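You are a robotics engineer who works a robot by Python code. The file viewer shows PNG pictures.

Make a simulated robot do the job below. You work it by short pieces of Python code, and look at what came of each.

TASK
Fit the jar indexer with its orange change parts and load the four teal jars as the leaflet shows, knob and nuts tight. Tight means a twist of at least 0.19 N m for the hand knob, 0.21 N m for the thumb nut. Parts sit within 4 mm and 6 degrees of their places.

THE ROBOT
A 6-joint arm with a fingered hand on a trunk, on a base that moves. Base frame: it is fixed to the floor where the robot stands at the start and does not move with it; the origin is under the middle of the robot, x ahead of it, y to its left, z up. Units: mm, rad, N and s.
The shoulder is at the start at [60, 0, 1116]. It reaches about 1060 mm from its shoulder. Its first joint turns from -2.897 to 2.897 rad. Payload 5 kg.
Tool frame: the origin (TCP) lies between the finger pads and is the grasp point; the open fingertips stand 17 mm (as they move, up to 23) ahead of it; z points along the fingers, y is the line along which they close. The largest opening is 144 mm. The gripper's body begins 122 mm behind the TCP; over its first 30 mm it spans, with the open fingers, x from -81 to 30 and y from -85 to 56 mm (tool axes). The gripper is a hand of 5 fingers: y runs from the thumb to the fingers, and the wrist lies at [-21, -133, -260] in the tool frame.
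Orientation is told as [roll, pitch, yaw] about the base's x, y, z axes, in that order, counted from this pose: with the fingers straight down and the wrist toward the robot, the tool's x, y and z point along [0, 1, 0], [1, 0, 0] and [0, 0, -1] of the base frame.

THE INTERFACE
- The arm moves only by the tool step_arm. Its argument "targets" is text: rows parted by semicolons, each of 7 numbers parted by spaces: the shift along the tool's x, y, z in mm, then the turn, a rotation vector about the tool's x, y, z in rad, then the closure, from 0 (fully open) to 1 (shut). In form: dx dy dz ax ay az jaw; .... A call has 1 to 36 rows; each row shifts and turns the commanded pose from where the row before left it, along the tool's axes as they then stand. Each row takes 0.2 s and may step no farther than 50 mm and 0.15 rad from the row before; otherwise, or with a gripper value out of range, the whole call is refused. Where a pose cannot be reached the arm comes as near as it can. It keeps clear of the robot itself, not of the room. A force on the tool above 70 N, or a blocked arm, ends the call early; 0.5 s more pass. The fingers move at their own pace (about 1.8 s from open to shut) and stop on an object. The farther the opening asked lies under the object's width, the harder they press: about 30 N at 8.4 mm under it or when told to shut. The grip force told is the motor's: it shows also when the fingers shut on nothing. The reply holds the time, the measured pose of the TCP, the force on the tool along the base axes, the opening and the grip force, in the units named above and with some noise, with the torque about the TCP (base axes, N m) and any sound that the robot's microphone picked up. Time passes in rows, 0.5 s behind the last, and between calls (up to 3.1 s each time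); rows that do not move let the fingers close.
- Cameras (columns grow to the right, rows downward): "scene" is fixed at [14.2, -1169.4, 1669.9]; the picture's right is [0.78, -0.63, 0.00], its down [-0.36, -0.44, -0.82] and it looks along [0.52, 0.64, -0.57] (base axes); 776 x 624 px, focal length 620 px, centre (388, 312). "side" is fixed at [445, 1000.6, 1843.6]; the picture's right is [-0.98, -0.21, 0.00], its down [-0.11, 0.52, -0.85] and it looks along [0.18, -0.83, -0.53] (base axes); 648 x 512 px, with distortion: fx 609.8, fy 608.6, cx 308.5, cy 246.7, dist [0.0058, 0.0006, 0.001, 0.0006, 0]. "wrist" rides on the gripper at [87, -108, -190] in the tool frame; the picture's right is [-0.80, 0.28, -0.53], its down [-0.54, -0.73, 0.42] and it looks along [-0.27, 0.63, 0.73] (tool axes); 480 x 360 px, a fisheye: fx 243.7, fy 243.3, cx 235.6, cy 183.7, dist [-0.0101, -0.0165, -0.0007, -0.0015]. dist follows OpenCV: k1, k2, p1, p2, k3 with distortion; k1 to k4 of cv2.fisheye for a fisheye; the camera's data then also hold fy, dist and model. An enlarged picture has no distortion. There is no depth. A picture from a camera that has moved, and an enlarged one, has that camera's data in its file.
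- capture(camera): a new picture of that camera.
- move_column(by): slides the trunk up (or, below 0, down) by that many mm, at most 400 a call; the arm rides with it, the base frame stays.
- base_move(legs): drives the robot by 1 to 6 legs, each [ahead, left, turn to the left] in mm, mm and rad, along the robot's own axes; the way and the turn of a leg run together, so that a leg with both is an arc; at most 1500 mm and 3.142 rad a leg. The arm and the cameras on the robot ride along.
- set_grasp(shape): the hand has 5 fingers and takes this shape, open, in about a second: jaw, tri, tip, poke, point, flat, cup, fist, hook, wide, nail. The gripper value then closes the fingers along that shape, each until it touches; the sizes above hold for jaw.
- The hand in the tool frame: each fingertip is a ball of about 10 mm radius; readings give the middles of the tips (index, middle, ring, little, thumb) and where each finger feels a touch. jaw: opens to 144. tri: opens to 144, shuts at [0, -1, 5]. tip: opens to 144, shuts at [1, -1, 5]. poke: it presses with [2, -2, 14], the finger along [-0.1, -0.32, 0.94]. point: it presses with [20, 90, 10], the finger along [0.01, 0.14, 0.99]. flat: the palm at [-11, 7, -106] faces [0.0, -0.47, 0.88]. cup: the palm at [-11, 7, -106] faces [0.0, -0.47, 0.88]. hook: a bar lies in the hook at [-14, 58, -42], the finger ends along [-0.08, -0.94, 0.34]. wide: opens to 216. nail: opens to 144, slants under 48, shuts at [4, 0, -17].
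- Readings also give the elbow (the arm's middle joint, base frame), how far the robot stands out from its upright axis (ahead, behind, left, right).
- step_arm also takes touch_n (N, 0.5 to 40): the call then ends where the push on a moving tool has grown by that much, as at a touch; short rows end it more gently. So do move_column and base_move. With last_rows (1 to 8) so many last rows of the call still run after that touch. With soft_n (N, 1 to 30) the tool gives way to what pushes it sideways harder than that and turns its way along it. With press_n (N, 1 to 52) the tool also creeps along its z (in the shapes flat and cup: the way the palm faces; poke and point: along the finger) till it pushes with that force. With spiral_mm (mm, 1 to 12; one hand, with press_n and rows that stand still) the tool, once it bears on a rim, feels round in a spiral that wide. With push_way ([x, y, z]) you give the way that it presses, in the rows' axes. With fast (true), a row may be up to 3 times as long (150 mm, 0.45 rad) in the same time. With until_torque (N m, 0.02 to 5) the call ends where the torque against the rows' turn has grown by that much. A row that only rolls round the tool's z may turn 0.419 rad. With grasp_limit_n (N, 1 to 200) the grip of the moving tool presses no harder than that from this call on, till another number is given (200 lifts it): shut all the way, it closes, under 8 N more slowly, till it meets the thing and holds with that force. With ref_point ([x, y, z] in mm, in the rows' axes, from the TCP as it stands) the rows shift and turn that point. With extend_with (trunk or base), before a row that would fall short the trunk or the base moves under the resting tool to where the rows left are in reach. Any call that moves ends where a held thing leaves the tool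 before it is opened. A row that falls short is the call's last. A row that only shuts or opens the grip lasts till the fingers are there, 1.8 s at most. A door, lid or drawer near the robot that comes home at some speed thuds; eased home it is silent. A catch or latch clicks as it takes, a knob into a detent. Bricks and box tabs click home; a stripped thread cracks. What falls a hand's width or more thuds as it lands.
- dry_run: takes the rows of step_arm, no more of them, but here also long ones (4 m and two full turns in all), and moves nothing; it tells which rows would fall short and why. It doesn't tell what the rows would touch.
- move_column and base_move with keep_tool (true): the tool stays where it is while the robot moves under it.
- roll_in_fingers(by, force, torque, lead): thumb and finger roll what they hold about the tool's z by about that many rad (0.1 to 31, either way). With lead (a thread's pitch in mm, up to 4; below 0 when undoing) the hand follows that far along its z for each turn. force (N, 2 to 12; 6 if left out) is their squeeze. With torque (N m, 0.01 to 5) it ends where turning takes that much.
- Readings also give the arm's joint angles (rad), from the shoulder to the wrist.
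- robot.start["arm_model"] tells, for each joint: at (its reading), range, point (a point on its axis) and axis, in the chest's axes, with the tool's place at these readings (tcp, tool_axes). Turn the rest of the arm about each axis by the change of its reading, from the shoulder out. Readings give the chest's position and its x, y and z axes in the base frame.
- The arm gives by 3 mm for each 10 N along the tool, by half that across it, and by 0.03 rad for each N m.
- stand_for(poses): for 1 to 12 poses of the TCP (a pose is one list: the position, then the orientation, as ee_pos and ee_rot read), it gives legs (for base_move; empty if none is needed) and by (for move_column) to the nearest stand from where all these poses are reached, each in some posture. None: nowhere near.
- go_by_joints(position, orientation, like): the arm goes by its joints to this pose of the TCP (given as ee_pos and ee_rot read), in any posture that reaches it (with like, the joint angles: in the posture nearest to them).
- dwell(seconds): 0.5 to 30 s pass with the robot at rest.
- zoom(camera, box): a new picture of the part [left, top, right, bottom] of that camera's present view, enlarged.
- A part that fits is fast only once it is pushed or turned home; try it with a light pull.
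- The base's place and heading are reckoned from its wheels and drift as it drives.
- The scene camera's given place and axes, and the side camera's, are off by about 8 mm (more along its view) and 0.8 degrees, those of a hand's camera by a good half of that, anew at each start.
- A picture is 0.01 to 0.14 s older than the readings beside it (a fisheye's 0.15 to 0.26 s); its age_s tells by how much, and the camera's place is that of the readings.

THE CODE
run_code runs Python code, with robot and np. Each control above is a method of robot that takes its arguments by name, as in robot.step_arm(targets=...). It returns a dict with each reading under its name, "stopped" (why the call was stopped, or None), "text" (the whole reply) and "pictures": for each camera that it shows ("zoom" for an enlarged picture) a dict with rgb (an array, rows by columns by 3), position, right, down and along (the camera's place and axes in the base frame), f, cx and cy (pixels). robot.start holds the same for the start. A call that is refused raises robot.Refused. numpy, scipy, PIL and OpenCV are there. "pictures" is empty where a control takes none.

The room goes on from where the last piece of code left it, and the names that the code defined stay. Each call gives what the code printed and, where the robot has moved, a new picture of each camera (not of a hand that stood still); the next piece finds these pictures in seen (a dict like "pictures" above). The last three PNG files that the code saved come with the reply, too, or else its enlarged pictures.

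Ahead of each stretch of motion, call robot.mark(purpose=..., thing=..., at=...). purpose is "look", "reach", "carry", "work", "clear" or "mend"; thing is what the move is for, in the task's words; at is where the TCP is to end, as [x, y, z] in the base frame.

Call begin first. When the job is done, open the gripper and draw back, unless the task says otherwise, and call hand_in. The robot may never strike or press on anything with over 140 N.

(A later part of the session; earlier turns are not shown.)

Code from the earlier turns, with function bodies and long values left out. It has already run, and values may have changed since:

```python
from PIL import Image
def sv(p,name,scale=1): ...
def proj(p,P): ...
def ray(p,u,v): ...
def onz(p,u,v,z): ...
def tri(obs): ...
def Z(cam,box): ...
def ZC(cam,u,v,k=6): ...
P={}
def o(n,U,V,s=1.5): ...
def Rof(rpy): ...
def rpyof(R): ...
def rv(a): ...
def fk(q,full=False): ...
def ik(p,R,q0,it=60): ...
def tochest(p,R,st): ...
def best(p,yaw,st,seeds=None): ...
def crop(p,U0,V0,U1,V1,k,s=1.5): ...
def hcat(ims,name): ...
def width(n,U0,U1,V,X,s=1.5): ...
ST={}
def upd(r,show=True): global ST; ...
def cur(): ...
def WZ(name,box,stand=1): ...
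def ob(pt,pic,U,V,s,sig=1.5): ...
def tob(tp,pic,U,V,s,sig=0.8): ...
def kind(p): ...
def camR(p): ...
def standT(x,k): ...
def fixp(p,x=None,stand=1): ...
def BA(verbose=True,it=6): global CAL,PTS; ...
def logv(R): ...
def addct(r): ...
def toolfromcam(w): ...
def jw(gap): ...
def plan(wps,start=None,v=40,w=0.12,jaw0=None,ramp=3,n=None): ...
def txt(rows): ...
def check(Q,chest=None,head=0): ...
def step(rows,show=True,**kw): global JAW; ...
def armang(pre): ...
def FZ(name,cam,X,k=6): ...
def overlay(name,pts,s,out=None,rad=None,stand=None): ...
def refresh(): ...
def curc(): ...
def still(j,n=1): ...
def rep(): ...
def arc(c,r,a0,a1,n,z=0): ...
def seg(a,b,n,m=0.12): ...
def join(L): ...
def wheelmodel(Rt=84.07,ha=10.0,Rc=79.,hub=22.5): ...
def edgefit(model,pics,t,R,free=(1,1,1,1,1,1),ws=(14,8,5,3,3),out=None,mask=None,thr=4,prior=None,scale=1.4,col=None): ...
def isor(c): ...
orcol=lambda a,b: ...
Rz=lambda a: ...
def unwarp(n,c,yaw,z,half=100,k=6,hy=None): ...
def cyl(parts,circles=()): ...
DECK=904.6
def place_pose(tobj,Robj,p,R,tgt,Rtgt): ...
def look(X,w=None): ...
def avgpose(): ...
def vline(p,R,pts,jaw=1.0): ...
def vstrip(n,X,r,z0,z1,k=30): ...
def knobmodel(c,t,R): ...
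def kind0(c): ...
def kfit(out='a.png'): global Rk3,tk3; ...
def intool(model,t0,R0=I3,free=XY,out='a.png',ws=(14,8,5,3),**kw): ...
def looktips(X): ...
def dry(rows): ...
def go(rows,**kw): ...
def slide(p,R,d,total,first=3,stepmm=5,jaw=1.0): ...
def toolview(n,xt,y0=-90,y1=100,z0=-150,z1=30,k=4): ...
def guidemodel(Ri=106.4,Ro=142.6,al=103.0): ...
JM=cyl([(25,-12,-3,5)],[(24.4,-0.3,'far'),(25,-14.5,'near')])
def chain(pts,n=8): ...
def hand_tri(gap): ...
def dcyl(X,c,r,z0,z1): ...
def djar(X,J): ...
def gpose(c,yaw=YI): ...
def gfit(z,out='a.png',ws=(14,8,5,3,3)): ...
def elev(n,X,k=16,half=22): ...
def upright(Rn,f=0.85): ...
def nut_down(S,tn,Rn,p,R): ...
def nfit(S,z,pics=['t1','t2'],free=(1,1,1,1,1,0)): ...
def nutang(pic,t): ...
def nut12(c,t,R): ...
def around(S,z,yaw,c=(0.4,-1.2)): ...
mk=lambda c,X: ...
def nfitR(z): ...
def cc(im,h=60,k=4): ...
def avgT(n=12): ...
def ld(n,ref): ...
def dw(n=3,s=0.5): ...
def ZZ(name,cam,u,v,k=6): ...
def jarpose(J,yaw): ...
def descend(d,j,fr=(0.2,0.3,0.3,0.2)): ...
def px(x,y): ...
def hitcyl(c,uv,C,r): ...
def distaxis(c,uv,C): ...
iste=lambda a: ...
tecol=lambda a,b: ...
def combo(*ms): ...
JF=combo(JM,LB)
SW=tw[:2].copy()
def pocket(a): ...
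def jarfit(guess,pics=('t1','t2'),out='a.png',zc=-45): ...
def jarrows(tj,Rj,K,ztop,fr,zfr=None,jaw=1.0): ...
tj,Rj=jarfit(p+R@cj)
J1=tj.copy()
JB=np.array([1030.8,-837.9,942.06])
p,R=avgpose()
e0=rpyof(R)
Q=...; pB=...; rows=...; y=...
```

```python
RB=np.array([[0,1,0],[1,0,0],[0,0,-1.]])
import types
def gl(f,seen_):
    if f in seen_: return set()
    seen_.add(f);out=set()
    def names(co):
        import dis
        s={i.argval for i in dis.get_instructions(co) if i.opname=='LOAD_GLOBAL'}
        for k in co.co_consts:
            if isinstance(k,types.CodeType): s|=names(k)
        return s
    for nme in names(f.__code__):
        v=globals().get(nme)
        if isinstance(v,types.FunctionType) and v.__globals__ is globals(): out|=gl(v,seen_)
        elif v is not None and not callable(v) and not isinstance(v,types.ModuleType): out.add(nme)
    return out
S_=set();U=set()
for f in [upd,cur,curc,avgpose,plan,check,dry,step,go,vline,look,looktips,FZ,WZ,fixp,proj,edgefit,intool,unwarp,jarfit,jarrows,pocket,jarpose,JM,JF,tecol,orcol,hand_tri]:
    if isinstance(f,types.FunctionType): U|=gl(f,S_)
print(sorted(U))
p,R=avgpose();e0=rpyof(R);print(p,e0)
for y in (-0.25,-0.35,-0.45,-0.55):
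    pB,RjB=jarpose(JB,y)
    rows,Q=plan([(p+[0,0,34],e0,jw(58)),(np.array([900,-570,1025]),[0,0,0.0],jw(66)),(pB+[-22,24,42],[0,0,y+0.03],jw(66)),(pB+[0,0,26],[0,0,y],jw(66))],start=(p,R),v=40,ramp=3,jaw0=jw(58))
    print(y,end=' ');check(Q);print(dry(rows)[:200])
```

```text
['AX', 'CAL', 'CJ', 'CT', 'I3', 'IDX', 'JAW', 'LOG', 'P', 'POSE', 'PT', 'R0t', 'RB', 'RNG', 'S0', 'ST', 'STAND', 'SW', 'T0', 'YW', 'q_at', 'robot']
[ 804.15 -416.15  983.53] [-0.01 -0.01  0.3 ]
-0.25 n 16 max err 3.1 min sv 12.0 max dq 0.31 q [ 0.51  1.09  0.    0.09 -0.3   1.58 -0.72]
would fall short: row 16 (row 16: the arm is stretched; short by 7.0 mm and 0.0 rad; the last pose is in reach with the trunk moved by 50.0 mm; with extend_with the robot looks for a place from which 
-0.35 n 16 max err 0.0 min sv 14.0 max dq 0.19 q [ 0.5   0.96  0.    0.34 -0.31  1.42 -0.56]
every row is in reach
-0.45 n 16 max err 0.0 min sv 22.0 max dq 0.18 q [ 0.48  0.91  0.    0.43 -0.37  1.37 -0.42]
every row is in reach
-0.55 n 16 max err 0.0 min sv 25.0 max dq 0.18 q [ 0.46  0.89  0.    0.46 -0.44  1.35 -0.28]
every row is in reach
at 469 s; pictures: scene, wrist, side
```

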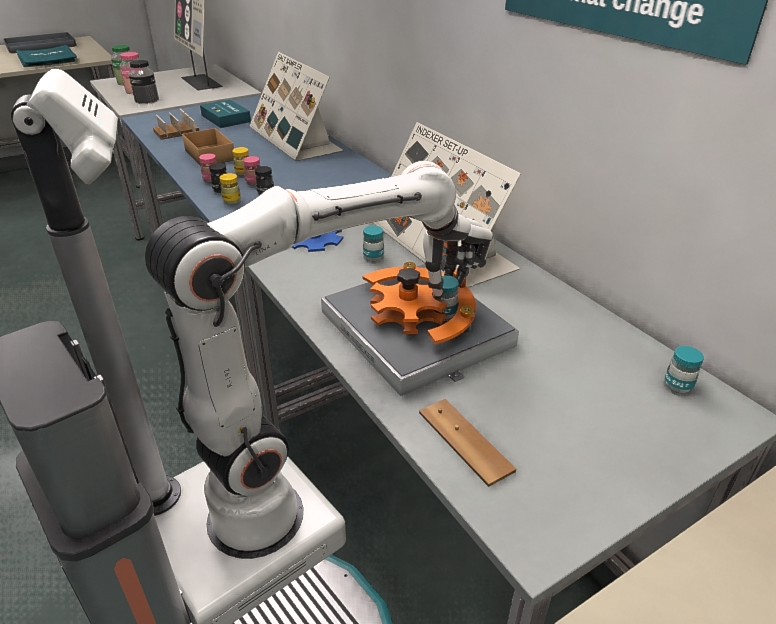

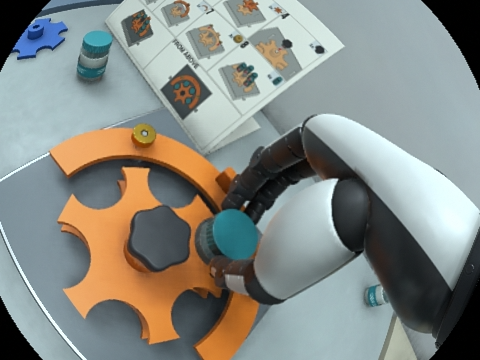

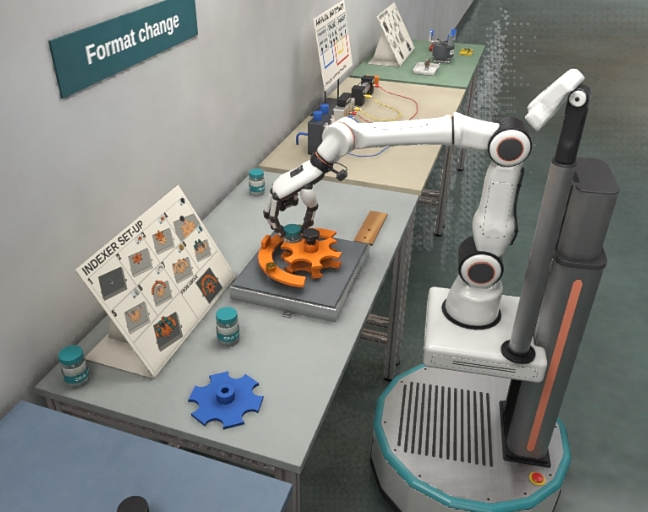

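```python
robot.mark(purpose='clear',thing='teal jar',at=[804,-416,1017])
r=step(still(jw(58),1),show=False);print(r['finger_gap'],r.get('touch'),r['stopped'])
robot.mark(purpose='reach',thing='teal jar',at=[1031.2,-837.4,938.6])
p,R=avgpose();e0=rpyof(R);y=-0.55
pB,RjB=jarpose(JB,y)
rows,Q=plan([(p+[0,0,34],e0,jw(58)),(np.array([900,-570,1025]),[0,0,0.0],jw(66)),(pB+[-22,24,44],[0,0,y+0.03],jw(66)),(pB+[0,0,28],[0,0,y],jw(66))],start=(p,R),v=36,ramp=3,jaw0=jw(58))
print(Q[:5]);check(Q);r=go(rows)
look(JB)
p,R=avgpose();print(p,pB,'jar in tool',R.T@(np.array(JB)-p))
tq,pc,Rc_=intool(JM,JB,out='a.png');print(tq,Rc_.T@(tq-pc))
```

```text
57.4 None None
[[ 803.2  -415.45  994.7    -0.01   -0.01    0.3     0.6 ]
 [ 803.52 -415.92 1017.79   -0.01   -0.01    0.3     0.6 ]
 [ 822.71 -444.73 1022.03   -0.01   -0.01    0.24    0.58]
 [ 841.82 -474.   1023.47   -0.     -0.01    0.19    0.57]
 [ 860.62 -503.49 1024.31   -0.     -0.      0.13    0.56]]
n 17 max err 0.0 min sv 24.0 max dq 0.18 q [ 0.46  0.9   0.    0.44 -0.45  1.37 -0.29]
time_s: 475.3
ee_pos: [1031.9, -836.7, 966.6]
ee_rot: [-0.001, 0.004, -0.546]
ft_force: [0.5, 0.2, 0.3]
wrist_torque: [-0.02, -0.02, -0.02]
finger_gap: 64.7
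gripper_force: 0.0
shape: tri
fingertips: [[12.2, 43.0, 6.0], [-12.0, 43.0, 6.6], [-34.6, -10.1, -79.1], [-52.1, -12.1, -87.5], [-0.1, -43.1, 3.6]]
joint angles: [0.454, 0.923, 0.0, 0.396, -0.457, 1.396, -0.304]
joints allow a turn about the tool's z of: [0.175, -0.175]
chest position: [225.7, -482.2, 905.3]
[1032.55 -836.64  966.41] [1030.58 -837.3   938.56] jar in tool [-1.95 -0.75 24.36]
fit [1030.43 -837.44  942.06] rpy [0. 0. 0.] n [54] med [0.28]
[1030.43 -837.44  942.06] [-2.12 -1.84 24.17]
at 475 s; pictures: scene, wrist, side, a.png
```

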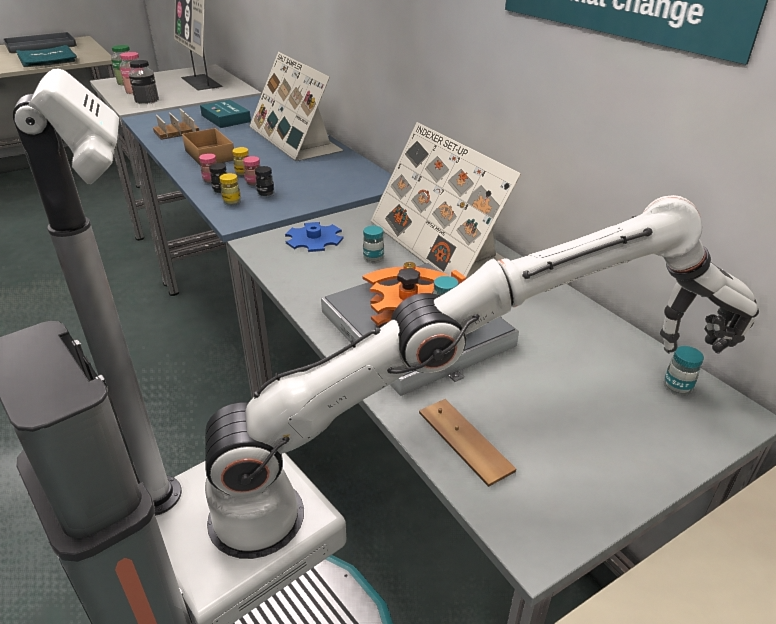

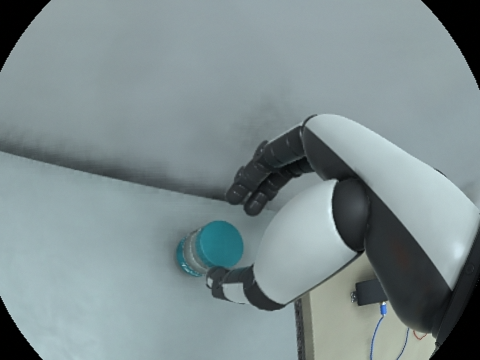

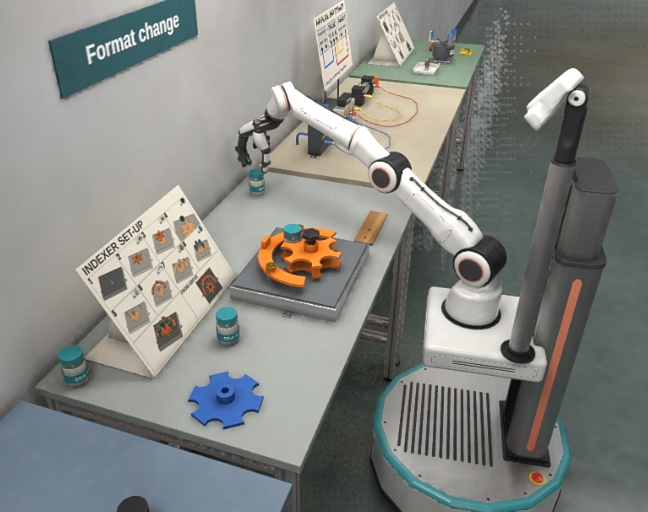

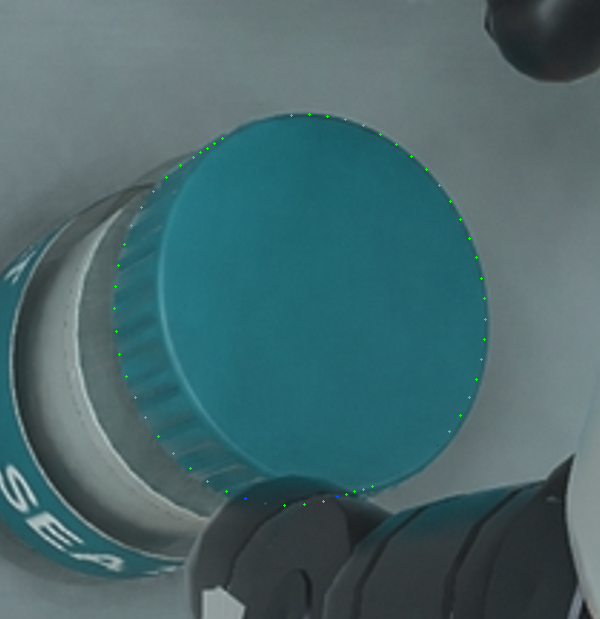

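```python
CJ=np.array([-0.4,-0.3,-3.5])
d=np.array([-2.0,-1.2,24.3])-CJ
rows=np.vstack([descend(d,jw(66)),still(jw(66),1),still(1,4)])
r=go(rows,grasp_limit_n=18)
tj,Rj=jarfit(JB)
p,R=avgpose();cj=R.T@(tj-p);print(p,'jar in tool',cj)
# clearance of the hand at the side pocket for several headings
def handpts(gap,p,R):
    return {k:p+v@R.T for k,v in hand_tri(gap).items()}
def clear_at(K,yaw,others,gap=58):
    R=Rof([0,0,yaw]);p=np.r_[K,DECK+82.5]-R@CJ;H=handpts(gap,p,R);out={}
    X=np.vstack(list(H.values()))
    out['knob']=dcyl(X,SW,24.5,985,1008.5).min()-11
    for i,J in enumerate(others): out['J%d'%i]=djar(X,np.r_[J[:2],987.2]).min()-11
    return {k:round(float(v),1) for k,v in out.items()}
for yy in (-1.0,-0.75,-0.55,-0.35,-0.1): print(yy,clear_at(pocket(-90),yy,[J1]))
```

```text
time_s: 478.6
ee_pos: [1031.1, -839.3, 939.1]
ee_rot: [-0.001, 0.002, -0.546]
ft_force: [0.3, -1.5, 0.4]
mean force: [0.2, 0.03, 0.22]
wrist_torque: [0.04, -0.04, 0.01]
finger_gap: 38.9
gripper_force: 12.3
shape: tri
fingertips: [[13.0, 27.0, 6.3], [-13.4, 28.7, 4.9], [-34.7, -8.5, -88.5], [-50.7, -8.5, -95.8], [-0.2, -35.2, 4.3]]
touch: [[10.7, 20.8, 5.9], [-10.7, 21.0, 5.1], -, -, [-0.3, -25.5, 3.8]]
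joint angles: [0.456, 0.841, 0.0, 0.611, -0.403, 1.232, -0.241]
joints allow a turn about the tool's z of: [0.524, -0.349]
chest position: [225.8, -482.2, 905.3]
fit [1030.7  -837.79  942.03] rpy [-0.21  0.53 -0.  ] n [95, 92] med [0.13, 0.43]
foot [1029.94 -838.1   859.53]
[1032.3  -838.01  939.99] jar in tool [-0.65 -1.49 -2.03]
-1.0 {'knob': 15.0, 'J0': 31.9}
-0.75 {'knob': 27.7, 'J0': 22.0}
-0.55 {'knob': 36.3, 'J0': 14.6}
-0.35 {'knob': 44.2, 'J0': 6.0}
-0.1 {'knob': 39.7, 'J0': -3.1}
at 479 s; pictures: scene, wrist, side, a.png
```

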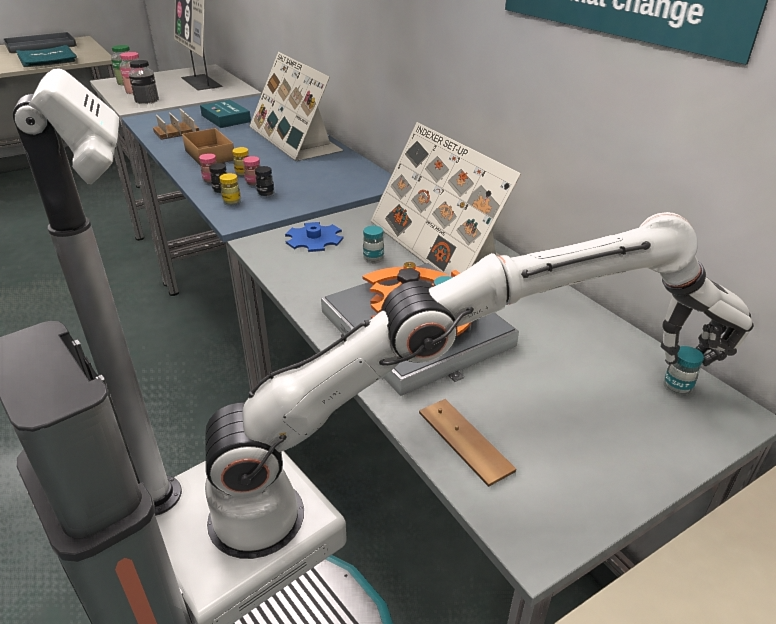

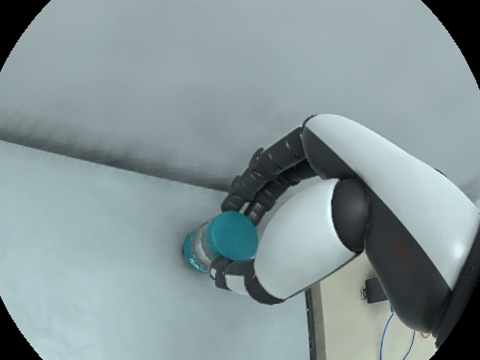

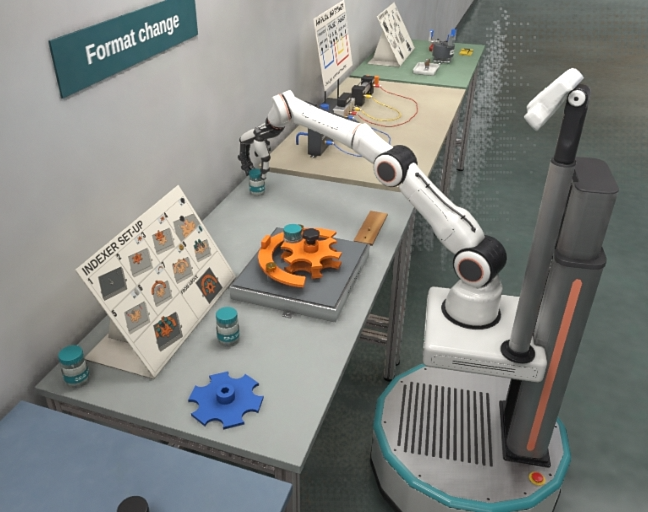

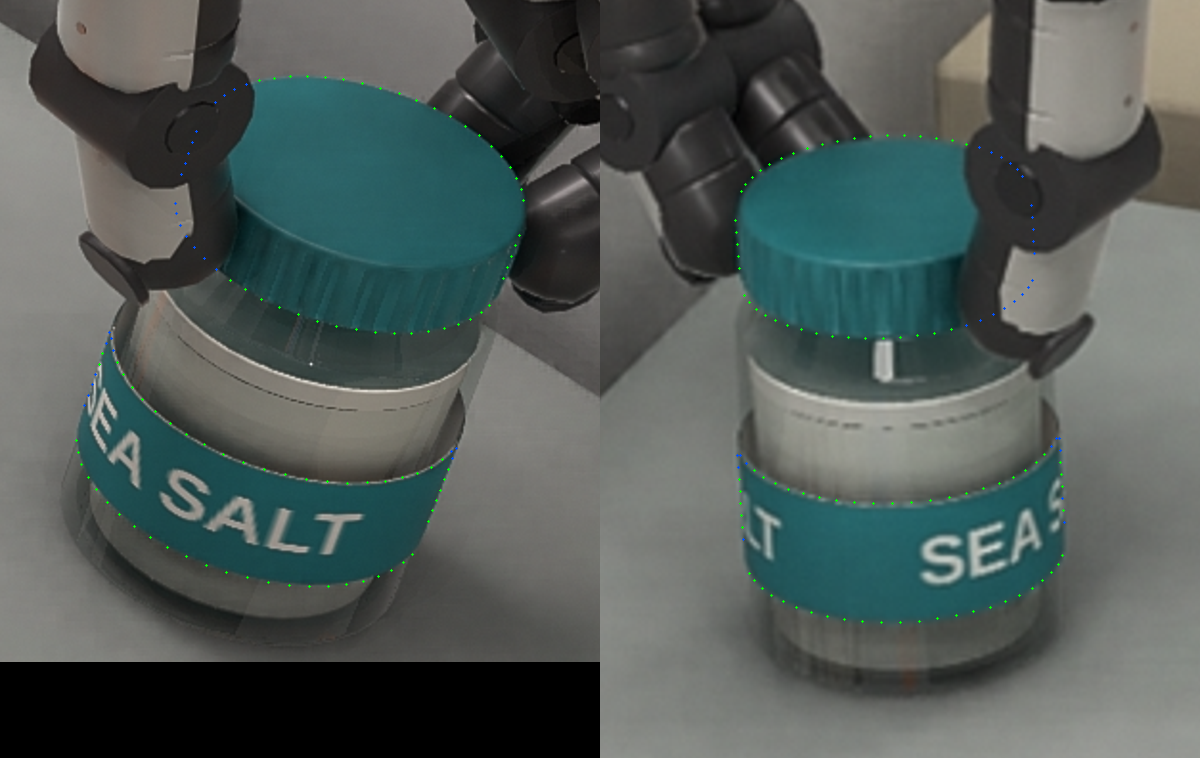

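```python
def carry_pose(K,yaw,zfoot,p,R,cj):
    Rt=Rz(yaw-rpyof(R)[2])@R
    return np.r_[K,zfoot+82.5]-Rt@cj,Rt
K=pocket(-90);print(K)
cj=np.array([-0.6,-1.2,-2.6])
pt,Rt=carry_pose(K,-0.75,954.6+9,p,R,cj)
robot.mark(purpose='carry',thing='teal jar',at=[float(K[0]),float(K[1]),984.0])
e0=rpyof(R);e1=rpyof(Rt)
rows,Q=plan([(p+[-7,5,16],e0,1),(np.array([950,-745,1005]),e0*0.75+e1*0.25,1),(np.array([815,-560,1054]),e0*0.3+e1*0.7,1),(pt,e1,1)],start=(p,R),v=32,ramp=3)
rows=np.vstack([still(1,1),rows])
check(Q);r=go(rows)
# bias of the tilt fit from the standing third jar
tC,RC_=jarfit(np.array([884,-72,942.1]),out='c.png')
tC,RC_=edgefit(JF,['t1','t2'],tC,RC_,free=(1,1,1,1,1,0),ws=(5,3,3),col=tecol,out='c.png')
p,R=avgpose()
tj,Rj=jarfit(p+R@cj)
```

```text
[ 730.42 -445.85]
n 19 max err 0.0 min sv 39.0 max dq 0.15 q [-0.32 -0.27  0.    1.82 -1.03  1.54  0.69]
time_s: 483.7
ee_pos: [732.4, -445.7, 1041.7]
ee_rot: [-0.006, 0.002, -0.746]
ft_force: [-0.2, 1.1, -2.0]
wrist_torque: [0.01, 0.01, 0.0]
finger_gap: 38.4
gripper_force: 17.8
shape: tri
fingertips: [[12.8, 27.6, 6.0], [-12.2, 28.1, 5.6], [-35.1, -5.9, -92.5], [-52.3, -7.9, -99.8], [-0.2, -35.2, 4.3]]
touch: [[10.2, 20.5, 5.5], [-9.4, 21.3, 5.2], -, -, [-0.6, -26.0, 4.3]]
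joint angles: [-0.318, -0.269, 0.0, 1.824, -1.03, 1.534, 0.691]
joints allow a turn about the tool's z of: [1.222, -2.618]
chest position: [223.8, -479.9, 905.7]
fit [884.14 -72.6  942.39] rpy [-0.05  0.16 -0.  ] n [105, 109] med [0.12, 0.17]
foot [883.9  -72.67 859.89]
fit [884.12 -72.59 942.4 ] rpy [-0.05  0.14 -0.  ] n [105, 109] med [0.11, 0.19]
fit [ 730.67 -443.75 1045.54] rpy [-0.59  0.53 -0.  ] n [94, 76] med [0.09, 0.24]
foot [ 729.91 -444.6   963.05]
at 484 s; pictures: scene, wrist, side, c.png, a.png
```

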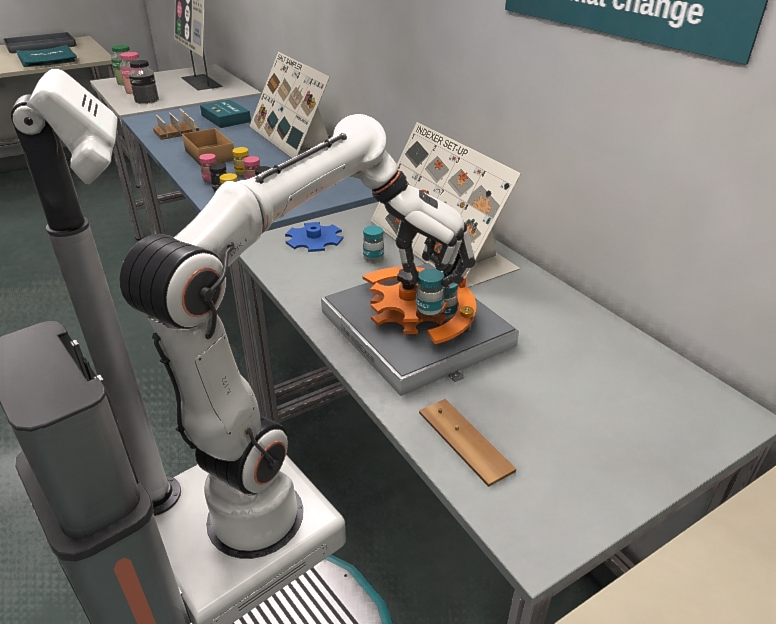

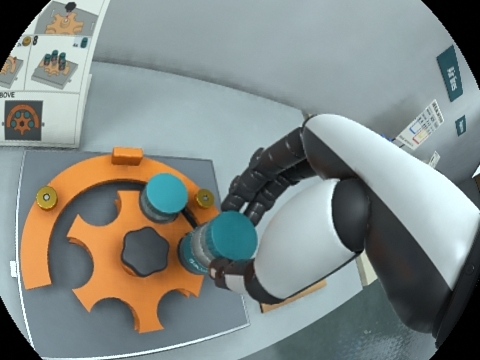

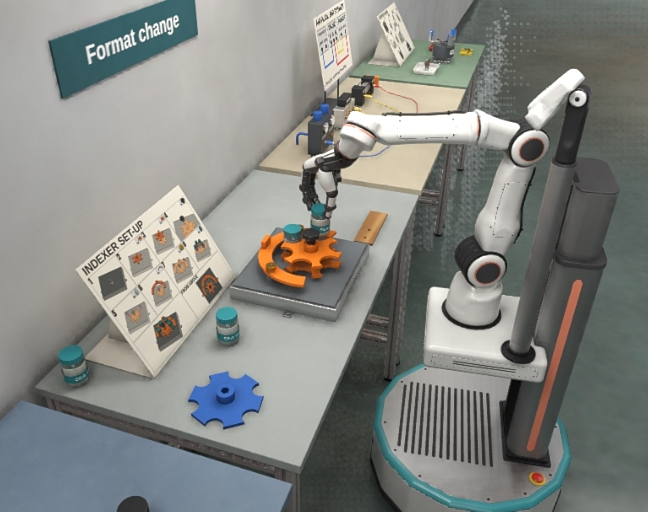

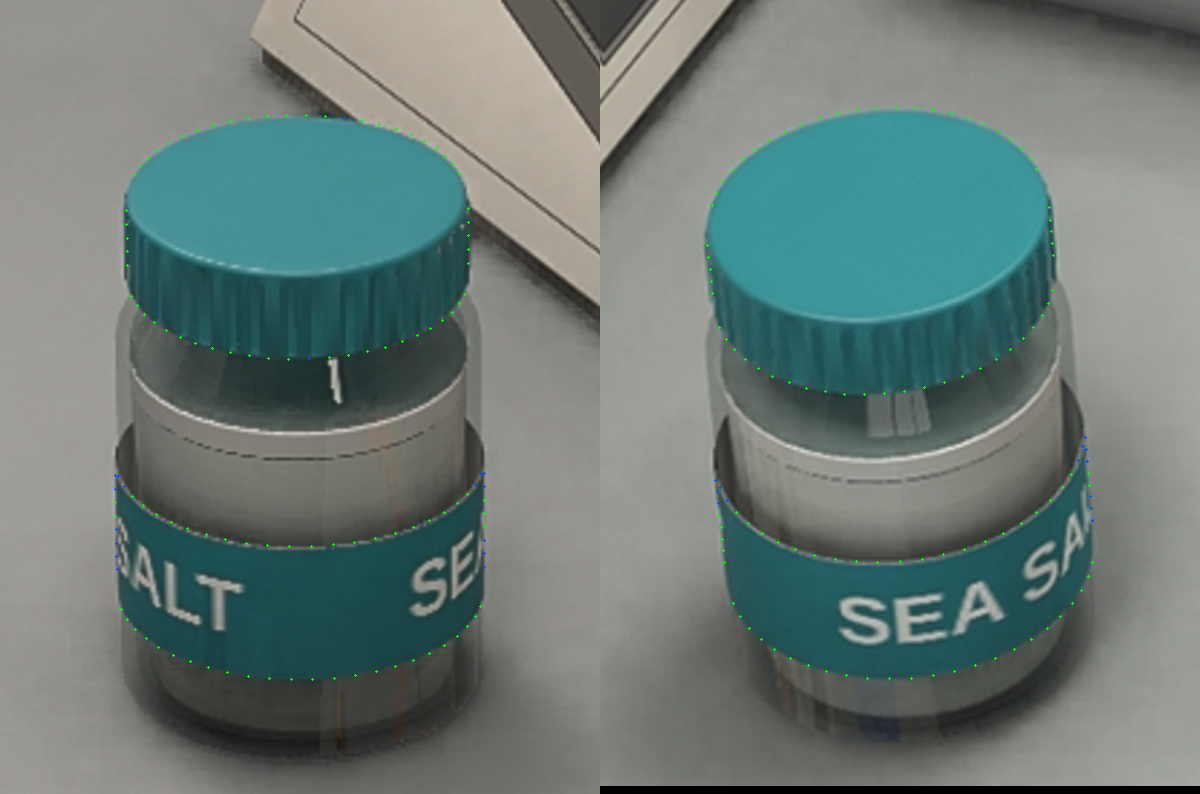

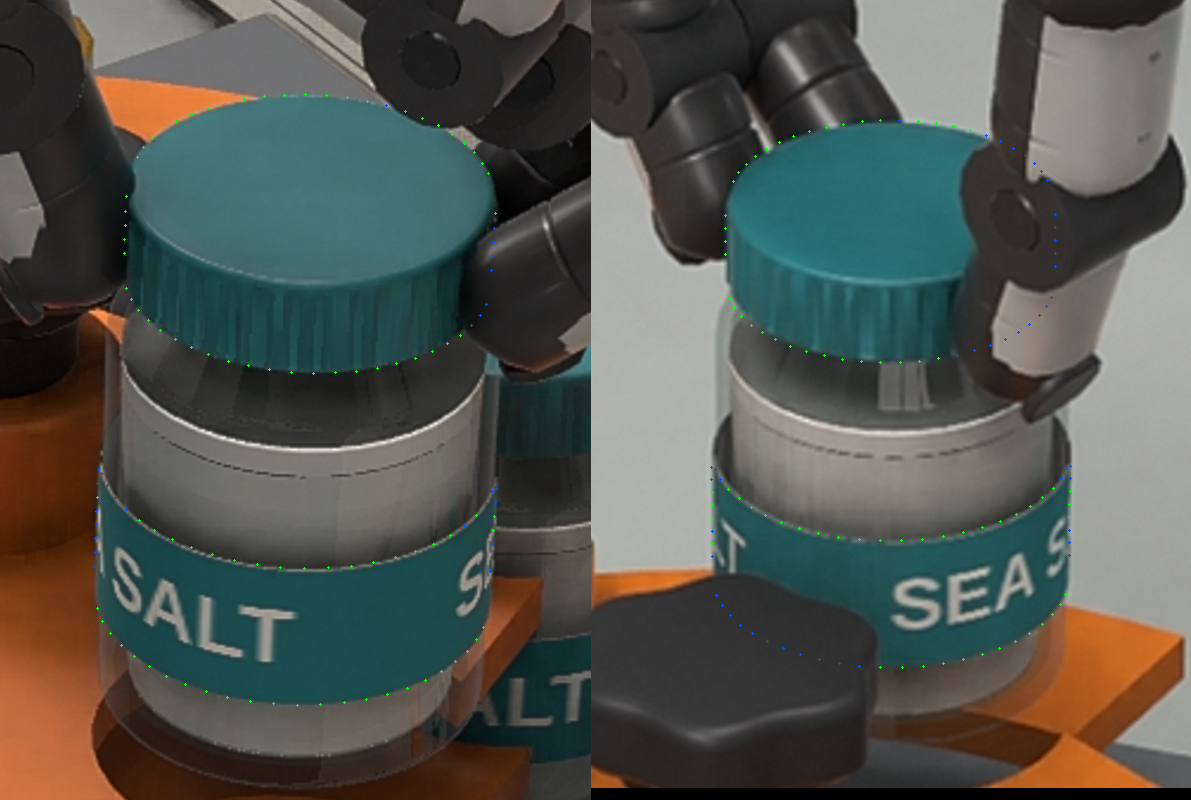

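```python
def insert(tj,Rj,K,touch=5):
    H=tj[2]-(DECK+82.5-3.5);first=[1.5,2.0,2.5];n=13;rest=(H-sum(first))/n
    rows=jarrows(tj,Rj,K,DECK+82.5-3.5,[0.5,0.4,0.1]+[0]*n,list(np.array(first+[rest]*n)/H))
    return go(rows,touch_n=touch)
r=insert(tj,Rj,K)
p,R=avgpose()
tj,Rj=jarfit(p+R@cj)
```

```text
time_s: 487.7
ee_pos: [731.1, -448.1, 983.2]
ee_rot: [0.011, 0.002, -0.754]
ft_force: [0.2, 1.1, 0.5]
wrist_torque: [0.0, 0.05, 0.0]
finger_gap: 38.4
gripper_force: 18.2
shape: tri
fingertips: [[12.8, 27.6, 6.0], [-12.2, 28.1, 5.6], [-35.1, -5.9, -92.5], [-52.3, -7.9, -99.8], [-0.2, -35.2, 4.3]]
touch: [[9.7, 20.7, 6.6], [-9.9, 20.7, 4.6], -, -, [-0.1, -27.1, 3.9]]
joint angles: [-0.307, -0.284, 0.0, 1.979, -0.99, 1.374, 0.841]
joints allow a turn about the tool's z of: [1.571, -2.793]
chest position: [223.7, -479.9, 905.6]
stopped in row 16: the force on the tool changed by as much as was asked; the commanded pose now lies on the row's line, as far along as the tool got
fit [ 730.39 -445.47  986.84] rpy [-0.29  0.28 -0.  ] n [64, 23] med [0.15, 0.24]
foot [ 729.98 -445.89  904.35]
at 488 s; pictures: scene, wrist, side, a.png
```

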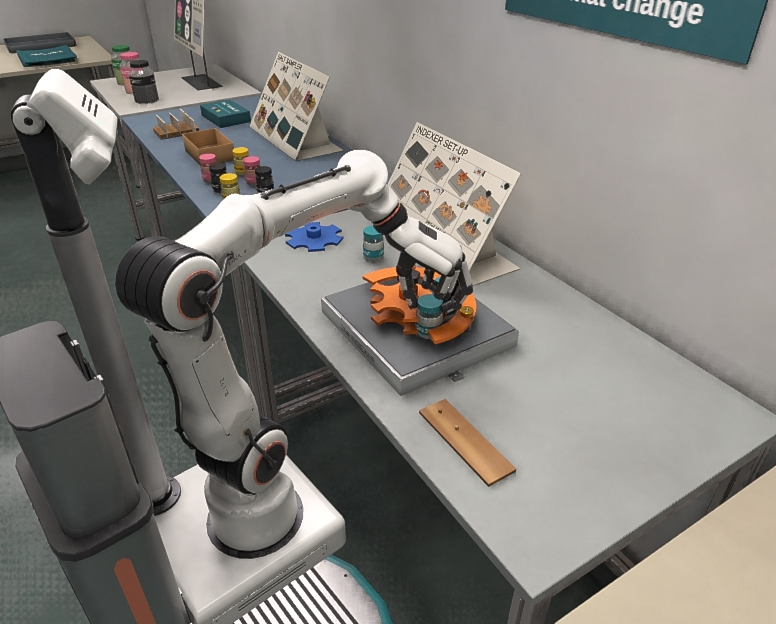

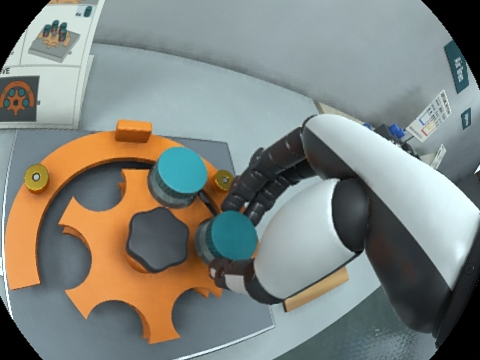

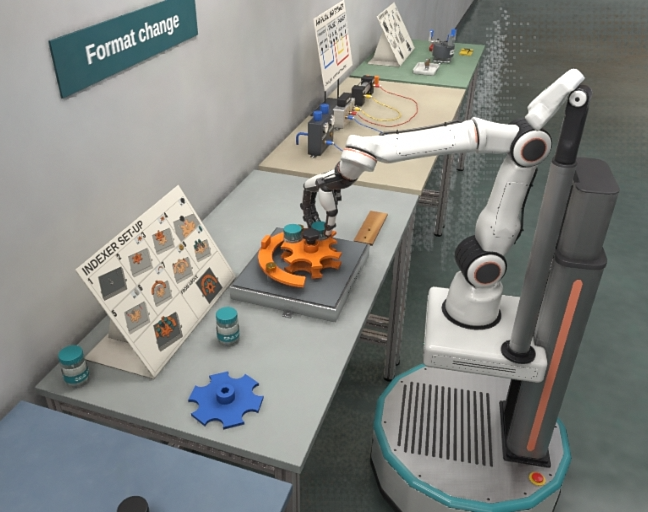

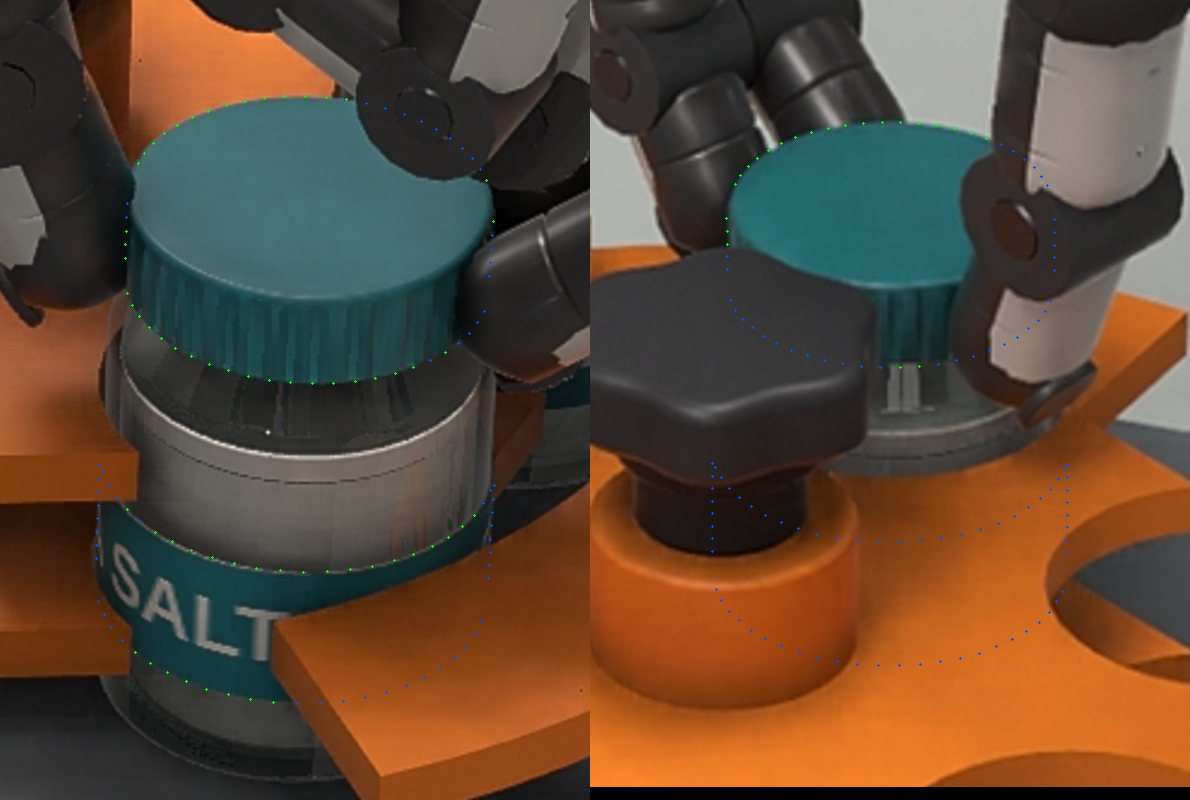

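```python
J2=tj.copy();JC=np.array([884.1,-72.6,942.2])
for yy in (-0.9,-0.6,-0.4,-0.2,0.0,0.3): print(yy,clear_at(pocket(30),yy,[J1,J2]))
for yy in (-0.3,0,0.2,0.47,0.7,1.0): print(yy,clear_at(pocket(90),yy,[np.r_[pocket(30),987]]))
p,R=avgpose();e0=rpyof(R);y=0.0
pC,RjC=jarpose(JC,y)
rows,Q=plan([(p+[0,0,30],e0,jw(58)),(np.array([748,-400,1046]),[0,0,-0.65],jw(62)),(np.array([800,-270,1040]),[0,0,-0.35],jw(66)),(pC+[-12,-28,46],[0,0,y-0.04],jw(66)),(pC+[0,0,28],[0,0,y],jw(66))],start=(p,R),v=34,ramp=3,jaw0=jw(58))
print(Q);check(Q);print(dry(rows))
```

```text
-0.9 {'knob': 25.6, 'J0': 6.4, 'J1': 61.8}
-0.6 {'knob': 29.1, 'J0': 18.8, 'J1': 69.2}
-0.4 {'knob': 20.5, 'J0': 26.8, 'J1': 72.5}
-0.2 {'knob': 9.8, 'J0': 34.9, 'J1': 76.4}
0.0 {'knob': -0.2, 'J0': 42.8, 'J1': 76.3}
0.3 {'knob': -9.9, 'J0': 34.5, 'J1': 62.6}
-0.3 {'knob': 22.1, 'J0': -10.6}
0 {'knob': 24.9, 'J0': -0.7}
0.2 {'knob': 26.0, 'J0': 10.1}
0.47 {'knob': 29.3, 'J0': 20.5}
0.7 {'knob': 17.7, 'J0': 29.8}
1.0 {'knob': 2.0, 'J0': 41.8}
[[ 732.09 -447.62  995.18    0.01    0.     -0.75    0.6 ]
 [ 732.23 -447.2  1017.15    0.01    0.     -0.75    0.6 ]
 [ 739.68 -424.4  1038.73    0.      0.     -0.7     0.58]
 [ 750.05 -394.34 1045.98    0.      0.     -0.64    0.57]
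 [ 761.77 -363.48 1045.37    0.      0.     -0.56    0.56]
 [ 774.05 -332.85 1044.1     0.      0.     -0.49    0.55]
 [ 786.6  -302.36 1042.34    0.      0.     -0.42    0.54]
 [ 799.21 -271.92 1040.15    0.      0.     -0.35    0.54]
 [ 811.8  -241.67 1036.2     0.      0.     -0.29    0.54]
 [ 824.37 -211.95 1029.23    0.      0.     -0.24    0.54]
 [ 836.84 -182.82 1019.95    0.      0.     -0.18    0.54]
 [ 849.15 -154.23 1008.96    0.      0.     -0.13    0.54]
 [ 861.3  -126.06  996.75    0.      0.     -0.08    0.54]
 [ 873.26  -98.19  983.7     0.      0.     -0.04    0.54]
 [ 880.76  -80.68  972.7     0.      0.     -0.01    0.54]
 [ 884.4   -72.2   966.7     0.      0.      0.      0.54]]
n 16 max err 0.0 min sv 79.0 max dq 0.08 q [-0.69  0.47  0.    1.14 -0.8   1.24  0.48]
every row is in reach
at 488 s; pictures: scene, wrist, side
```

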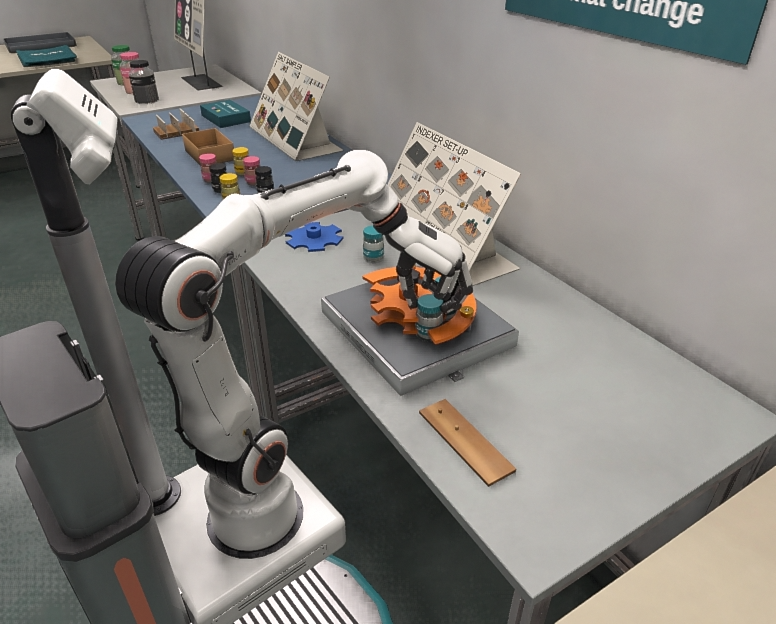

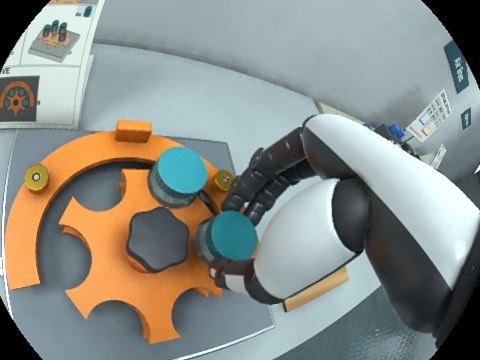

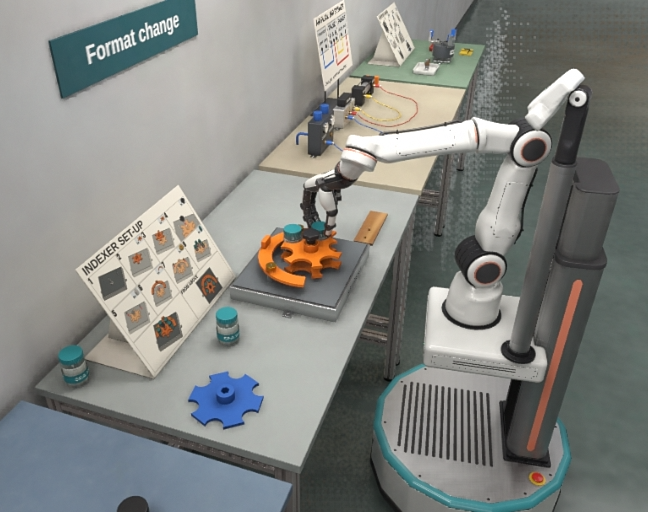

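```python
robot.mark(purpose='clear',thing='teal jar',at=[731,-448,1022])
r=step(still(jw(58),1),show=False);print(r['finger_gap'],r.get('touch'),r['stopped'])
robot.mark(purpose='reach',thing='teal jar',at=[884.4,-72.2,938.7])
p,R=avgpose();e0=rpyof(R)
rows,Q=plan([(p+[0,0,40],e0,jw(58)),(np.array([748,-400,1047]),[0,0,-0.65],jw(62)),(np.array([800,-270,1040]),[0,0,-0.35],jw(66)),(pC+[-12,-28,48],[0,0,y-0.04],jw(66)),(pC+[0,0,28],[0,0,y],jw(66))],start=(p,R),v=34,ramp=3,jaw0=jw(58))
check(Q);r=go(rows)
look(JC)
p,R=avgpose();print(p,pC,'jar in tool',R.T@(np.array(JC)-p))
tq,pc,Rc_=intool(JM,JC,out='a.png');print(tq,Rc_.T@(tq-pc))
```

```text
56.6 None None
n 16 max err 0.0 min sv 79.0 max dq 0.08 q [-0.69  0.47  0.    1.14 -0.8   1.24  0.48]
time_s: 493.7
ee_pos: [882.7, -71.3, 966.2]
ee_rot: [-0.002, 0.001, -0.002]
ft_force: [0.4, 0.6, 0.4]
wrist_torque: [0.02, -0.01, -0.03]
finger_gap: 64.0
gripper_force: 0.0
shape: tri
fingertips: [[12.5, 42.9, 5.5], [-12.2, 43.1, 5.7], [-34.7, -9.8, -79.0], [-51.9, -10.7, -88.4], [-0.2, -44.4, 4.9]]
joint angles: [-0.696, 0.464, 0.0, 1.148, -0.805, 1.241, 0.487]
joints allow a turn about the tool's z of: [0.698, -1.571]
chest position: [224.0, -479.4, 906.5]
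[882.76 -70.71 966.38] [884.4 -72.2 938.7] jar in tool [-1.86  1.34 24.18]
fit [885.48 -72.71 942.2 ] rpy [0. 0. 0.] n [57] med [0.24]
[885.48 -72.71 942.2 ] [-2.58  2.62 24.36]
at 494 s; pictures: scene, wrist, side, a.png
```

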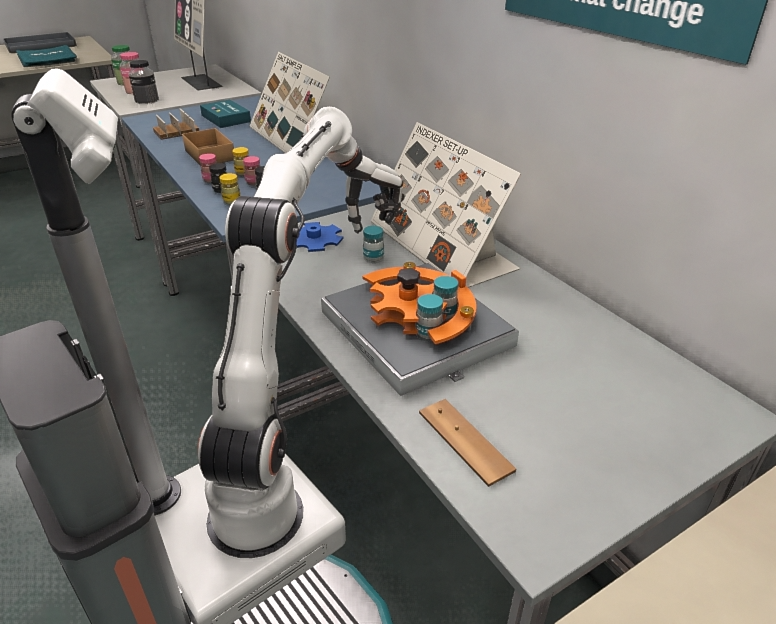

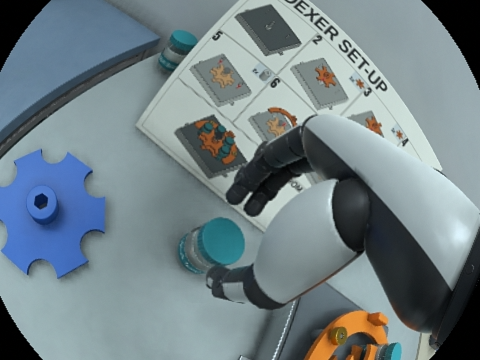

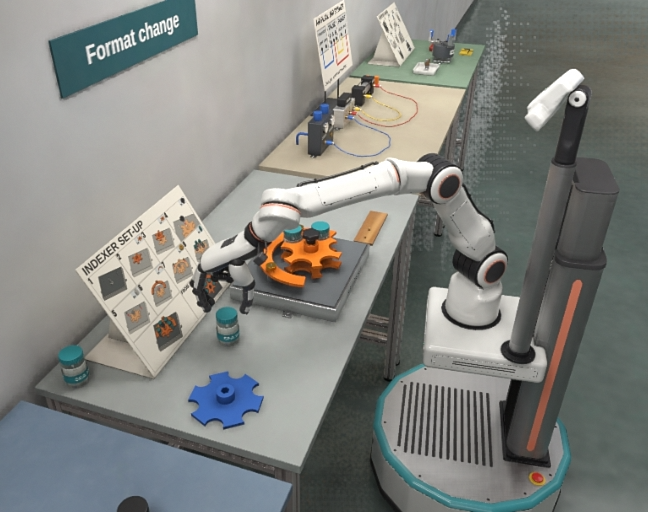

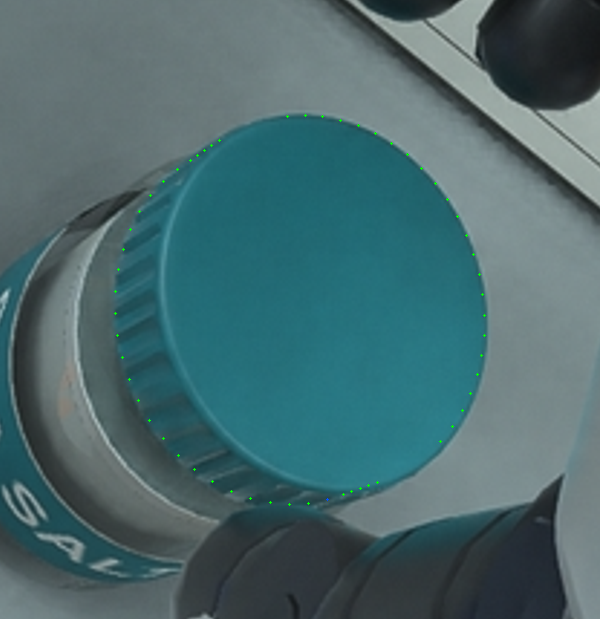

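```python
WZ('dw',[130,0,250,120]);WZ('dw2',[110,0,290,180])
ZZ('ds','side',95,345,4);ZZ('ds2','side',110,310,3);ZZ('dsc','scene',400,175,4)
d=np.array([-2.2,1.9,24.3])-CJ
rows=np.vstack([descend(d,jw(66)),still(jw(66),1),still(1,5)])
r=go(rows,grasp_limit_n=18)
tj,Rj=jarfit(JC)
p,R=avgpose();cj=R.T@(tj-p);print(p,'jar in tool',cj)
hcat([Image.fromarray(P['ds']['rgb']),Image.fromarray(P['dw']['rgb']),Image.fromarray(P['dw2']['rgb'])],'b.png')
hcat([Image.fromarray(P['ds2']['rgb']),Image.fromarray(P['dsc']['rgb'])],'c.png')
```

```text
time_s: 496.8
ee_pos: [884.0, -74.0, 938.3]
ee_rot: [-0.002, 0.001, -0.002]
ft_force: [0.4, 0.0, 1.3]
mean force: [-0.09, 0.15, -0.11]
wrist_torque: [0.03, 0.0, 0.02]
finger_gap: 40.4
gripper_force: 17.6
shape: tri
fingertips: [[13.2, 28.7, 6.1], [-12.5, 29.1, 5.0], [-35.8, -9.7, -89.6], [-51.2, -9.9, -96.8], [-0.2, -33.2, 4.1]]
touch: [[9.5, 21.6, 6.1], [-11.0, 20.9, 4.6], -, -, [-0.8, -25.4, 3.4]]
joint angles: [-0.691, 0.461, 0.0, 1.218, -0.794, 1.164, 0.543]
joints allow a turn about the tool's z of: [0.873, -1.745]
chest position: [224.0, -479.4, 906.5]
fit [883.19 -72.73 942.37] rpy [-0.08  0.43 -0.  ] n [91, 101] med [0.11, 0.1]
foot [882.57 -72.85 859.87]
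[885.03 -73.06 938.82] jar in tool [ 0.33 -1.84 -3.56]
at 497 s; pictures: scene, wrist, side, a.png, b.png, c.png
```

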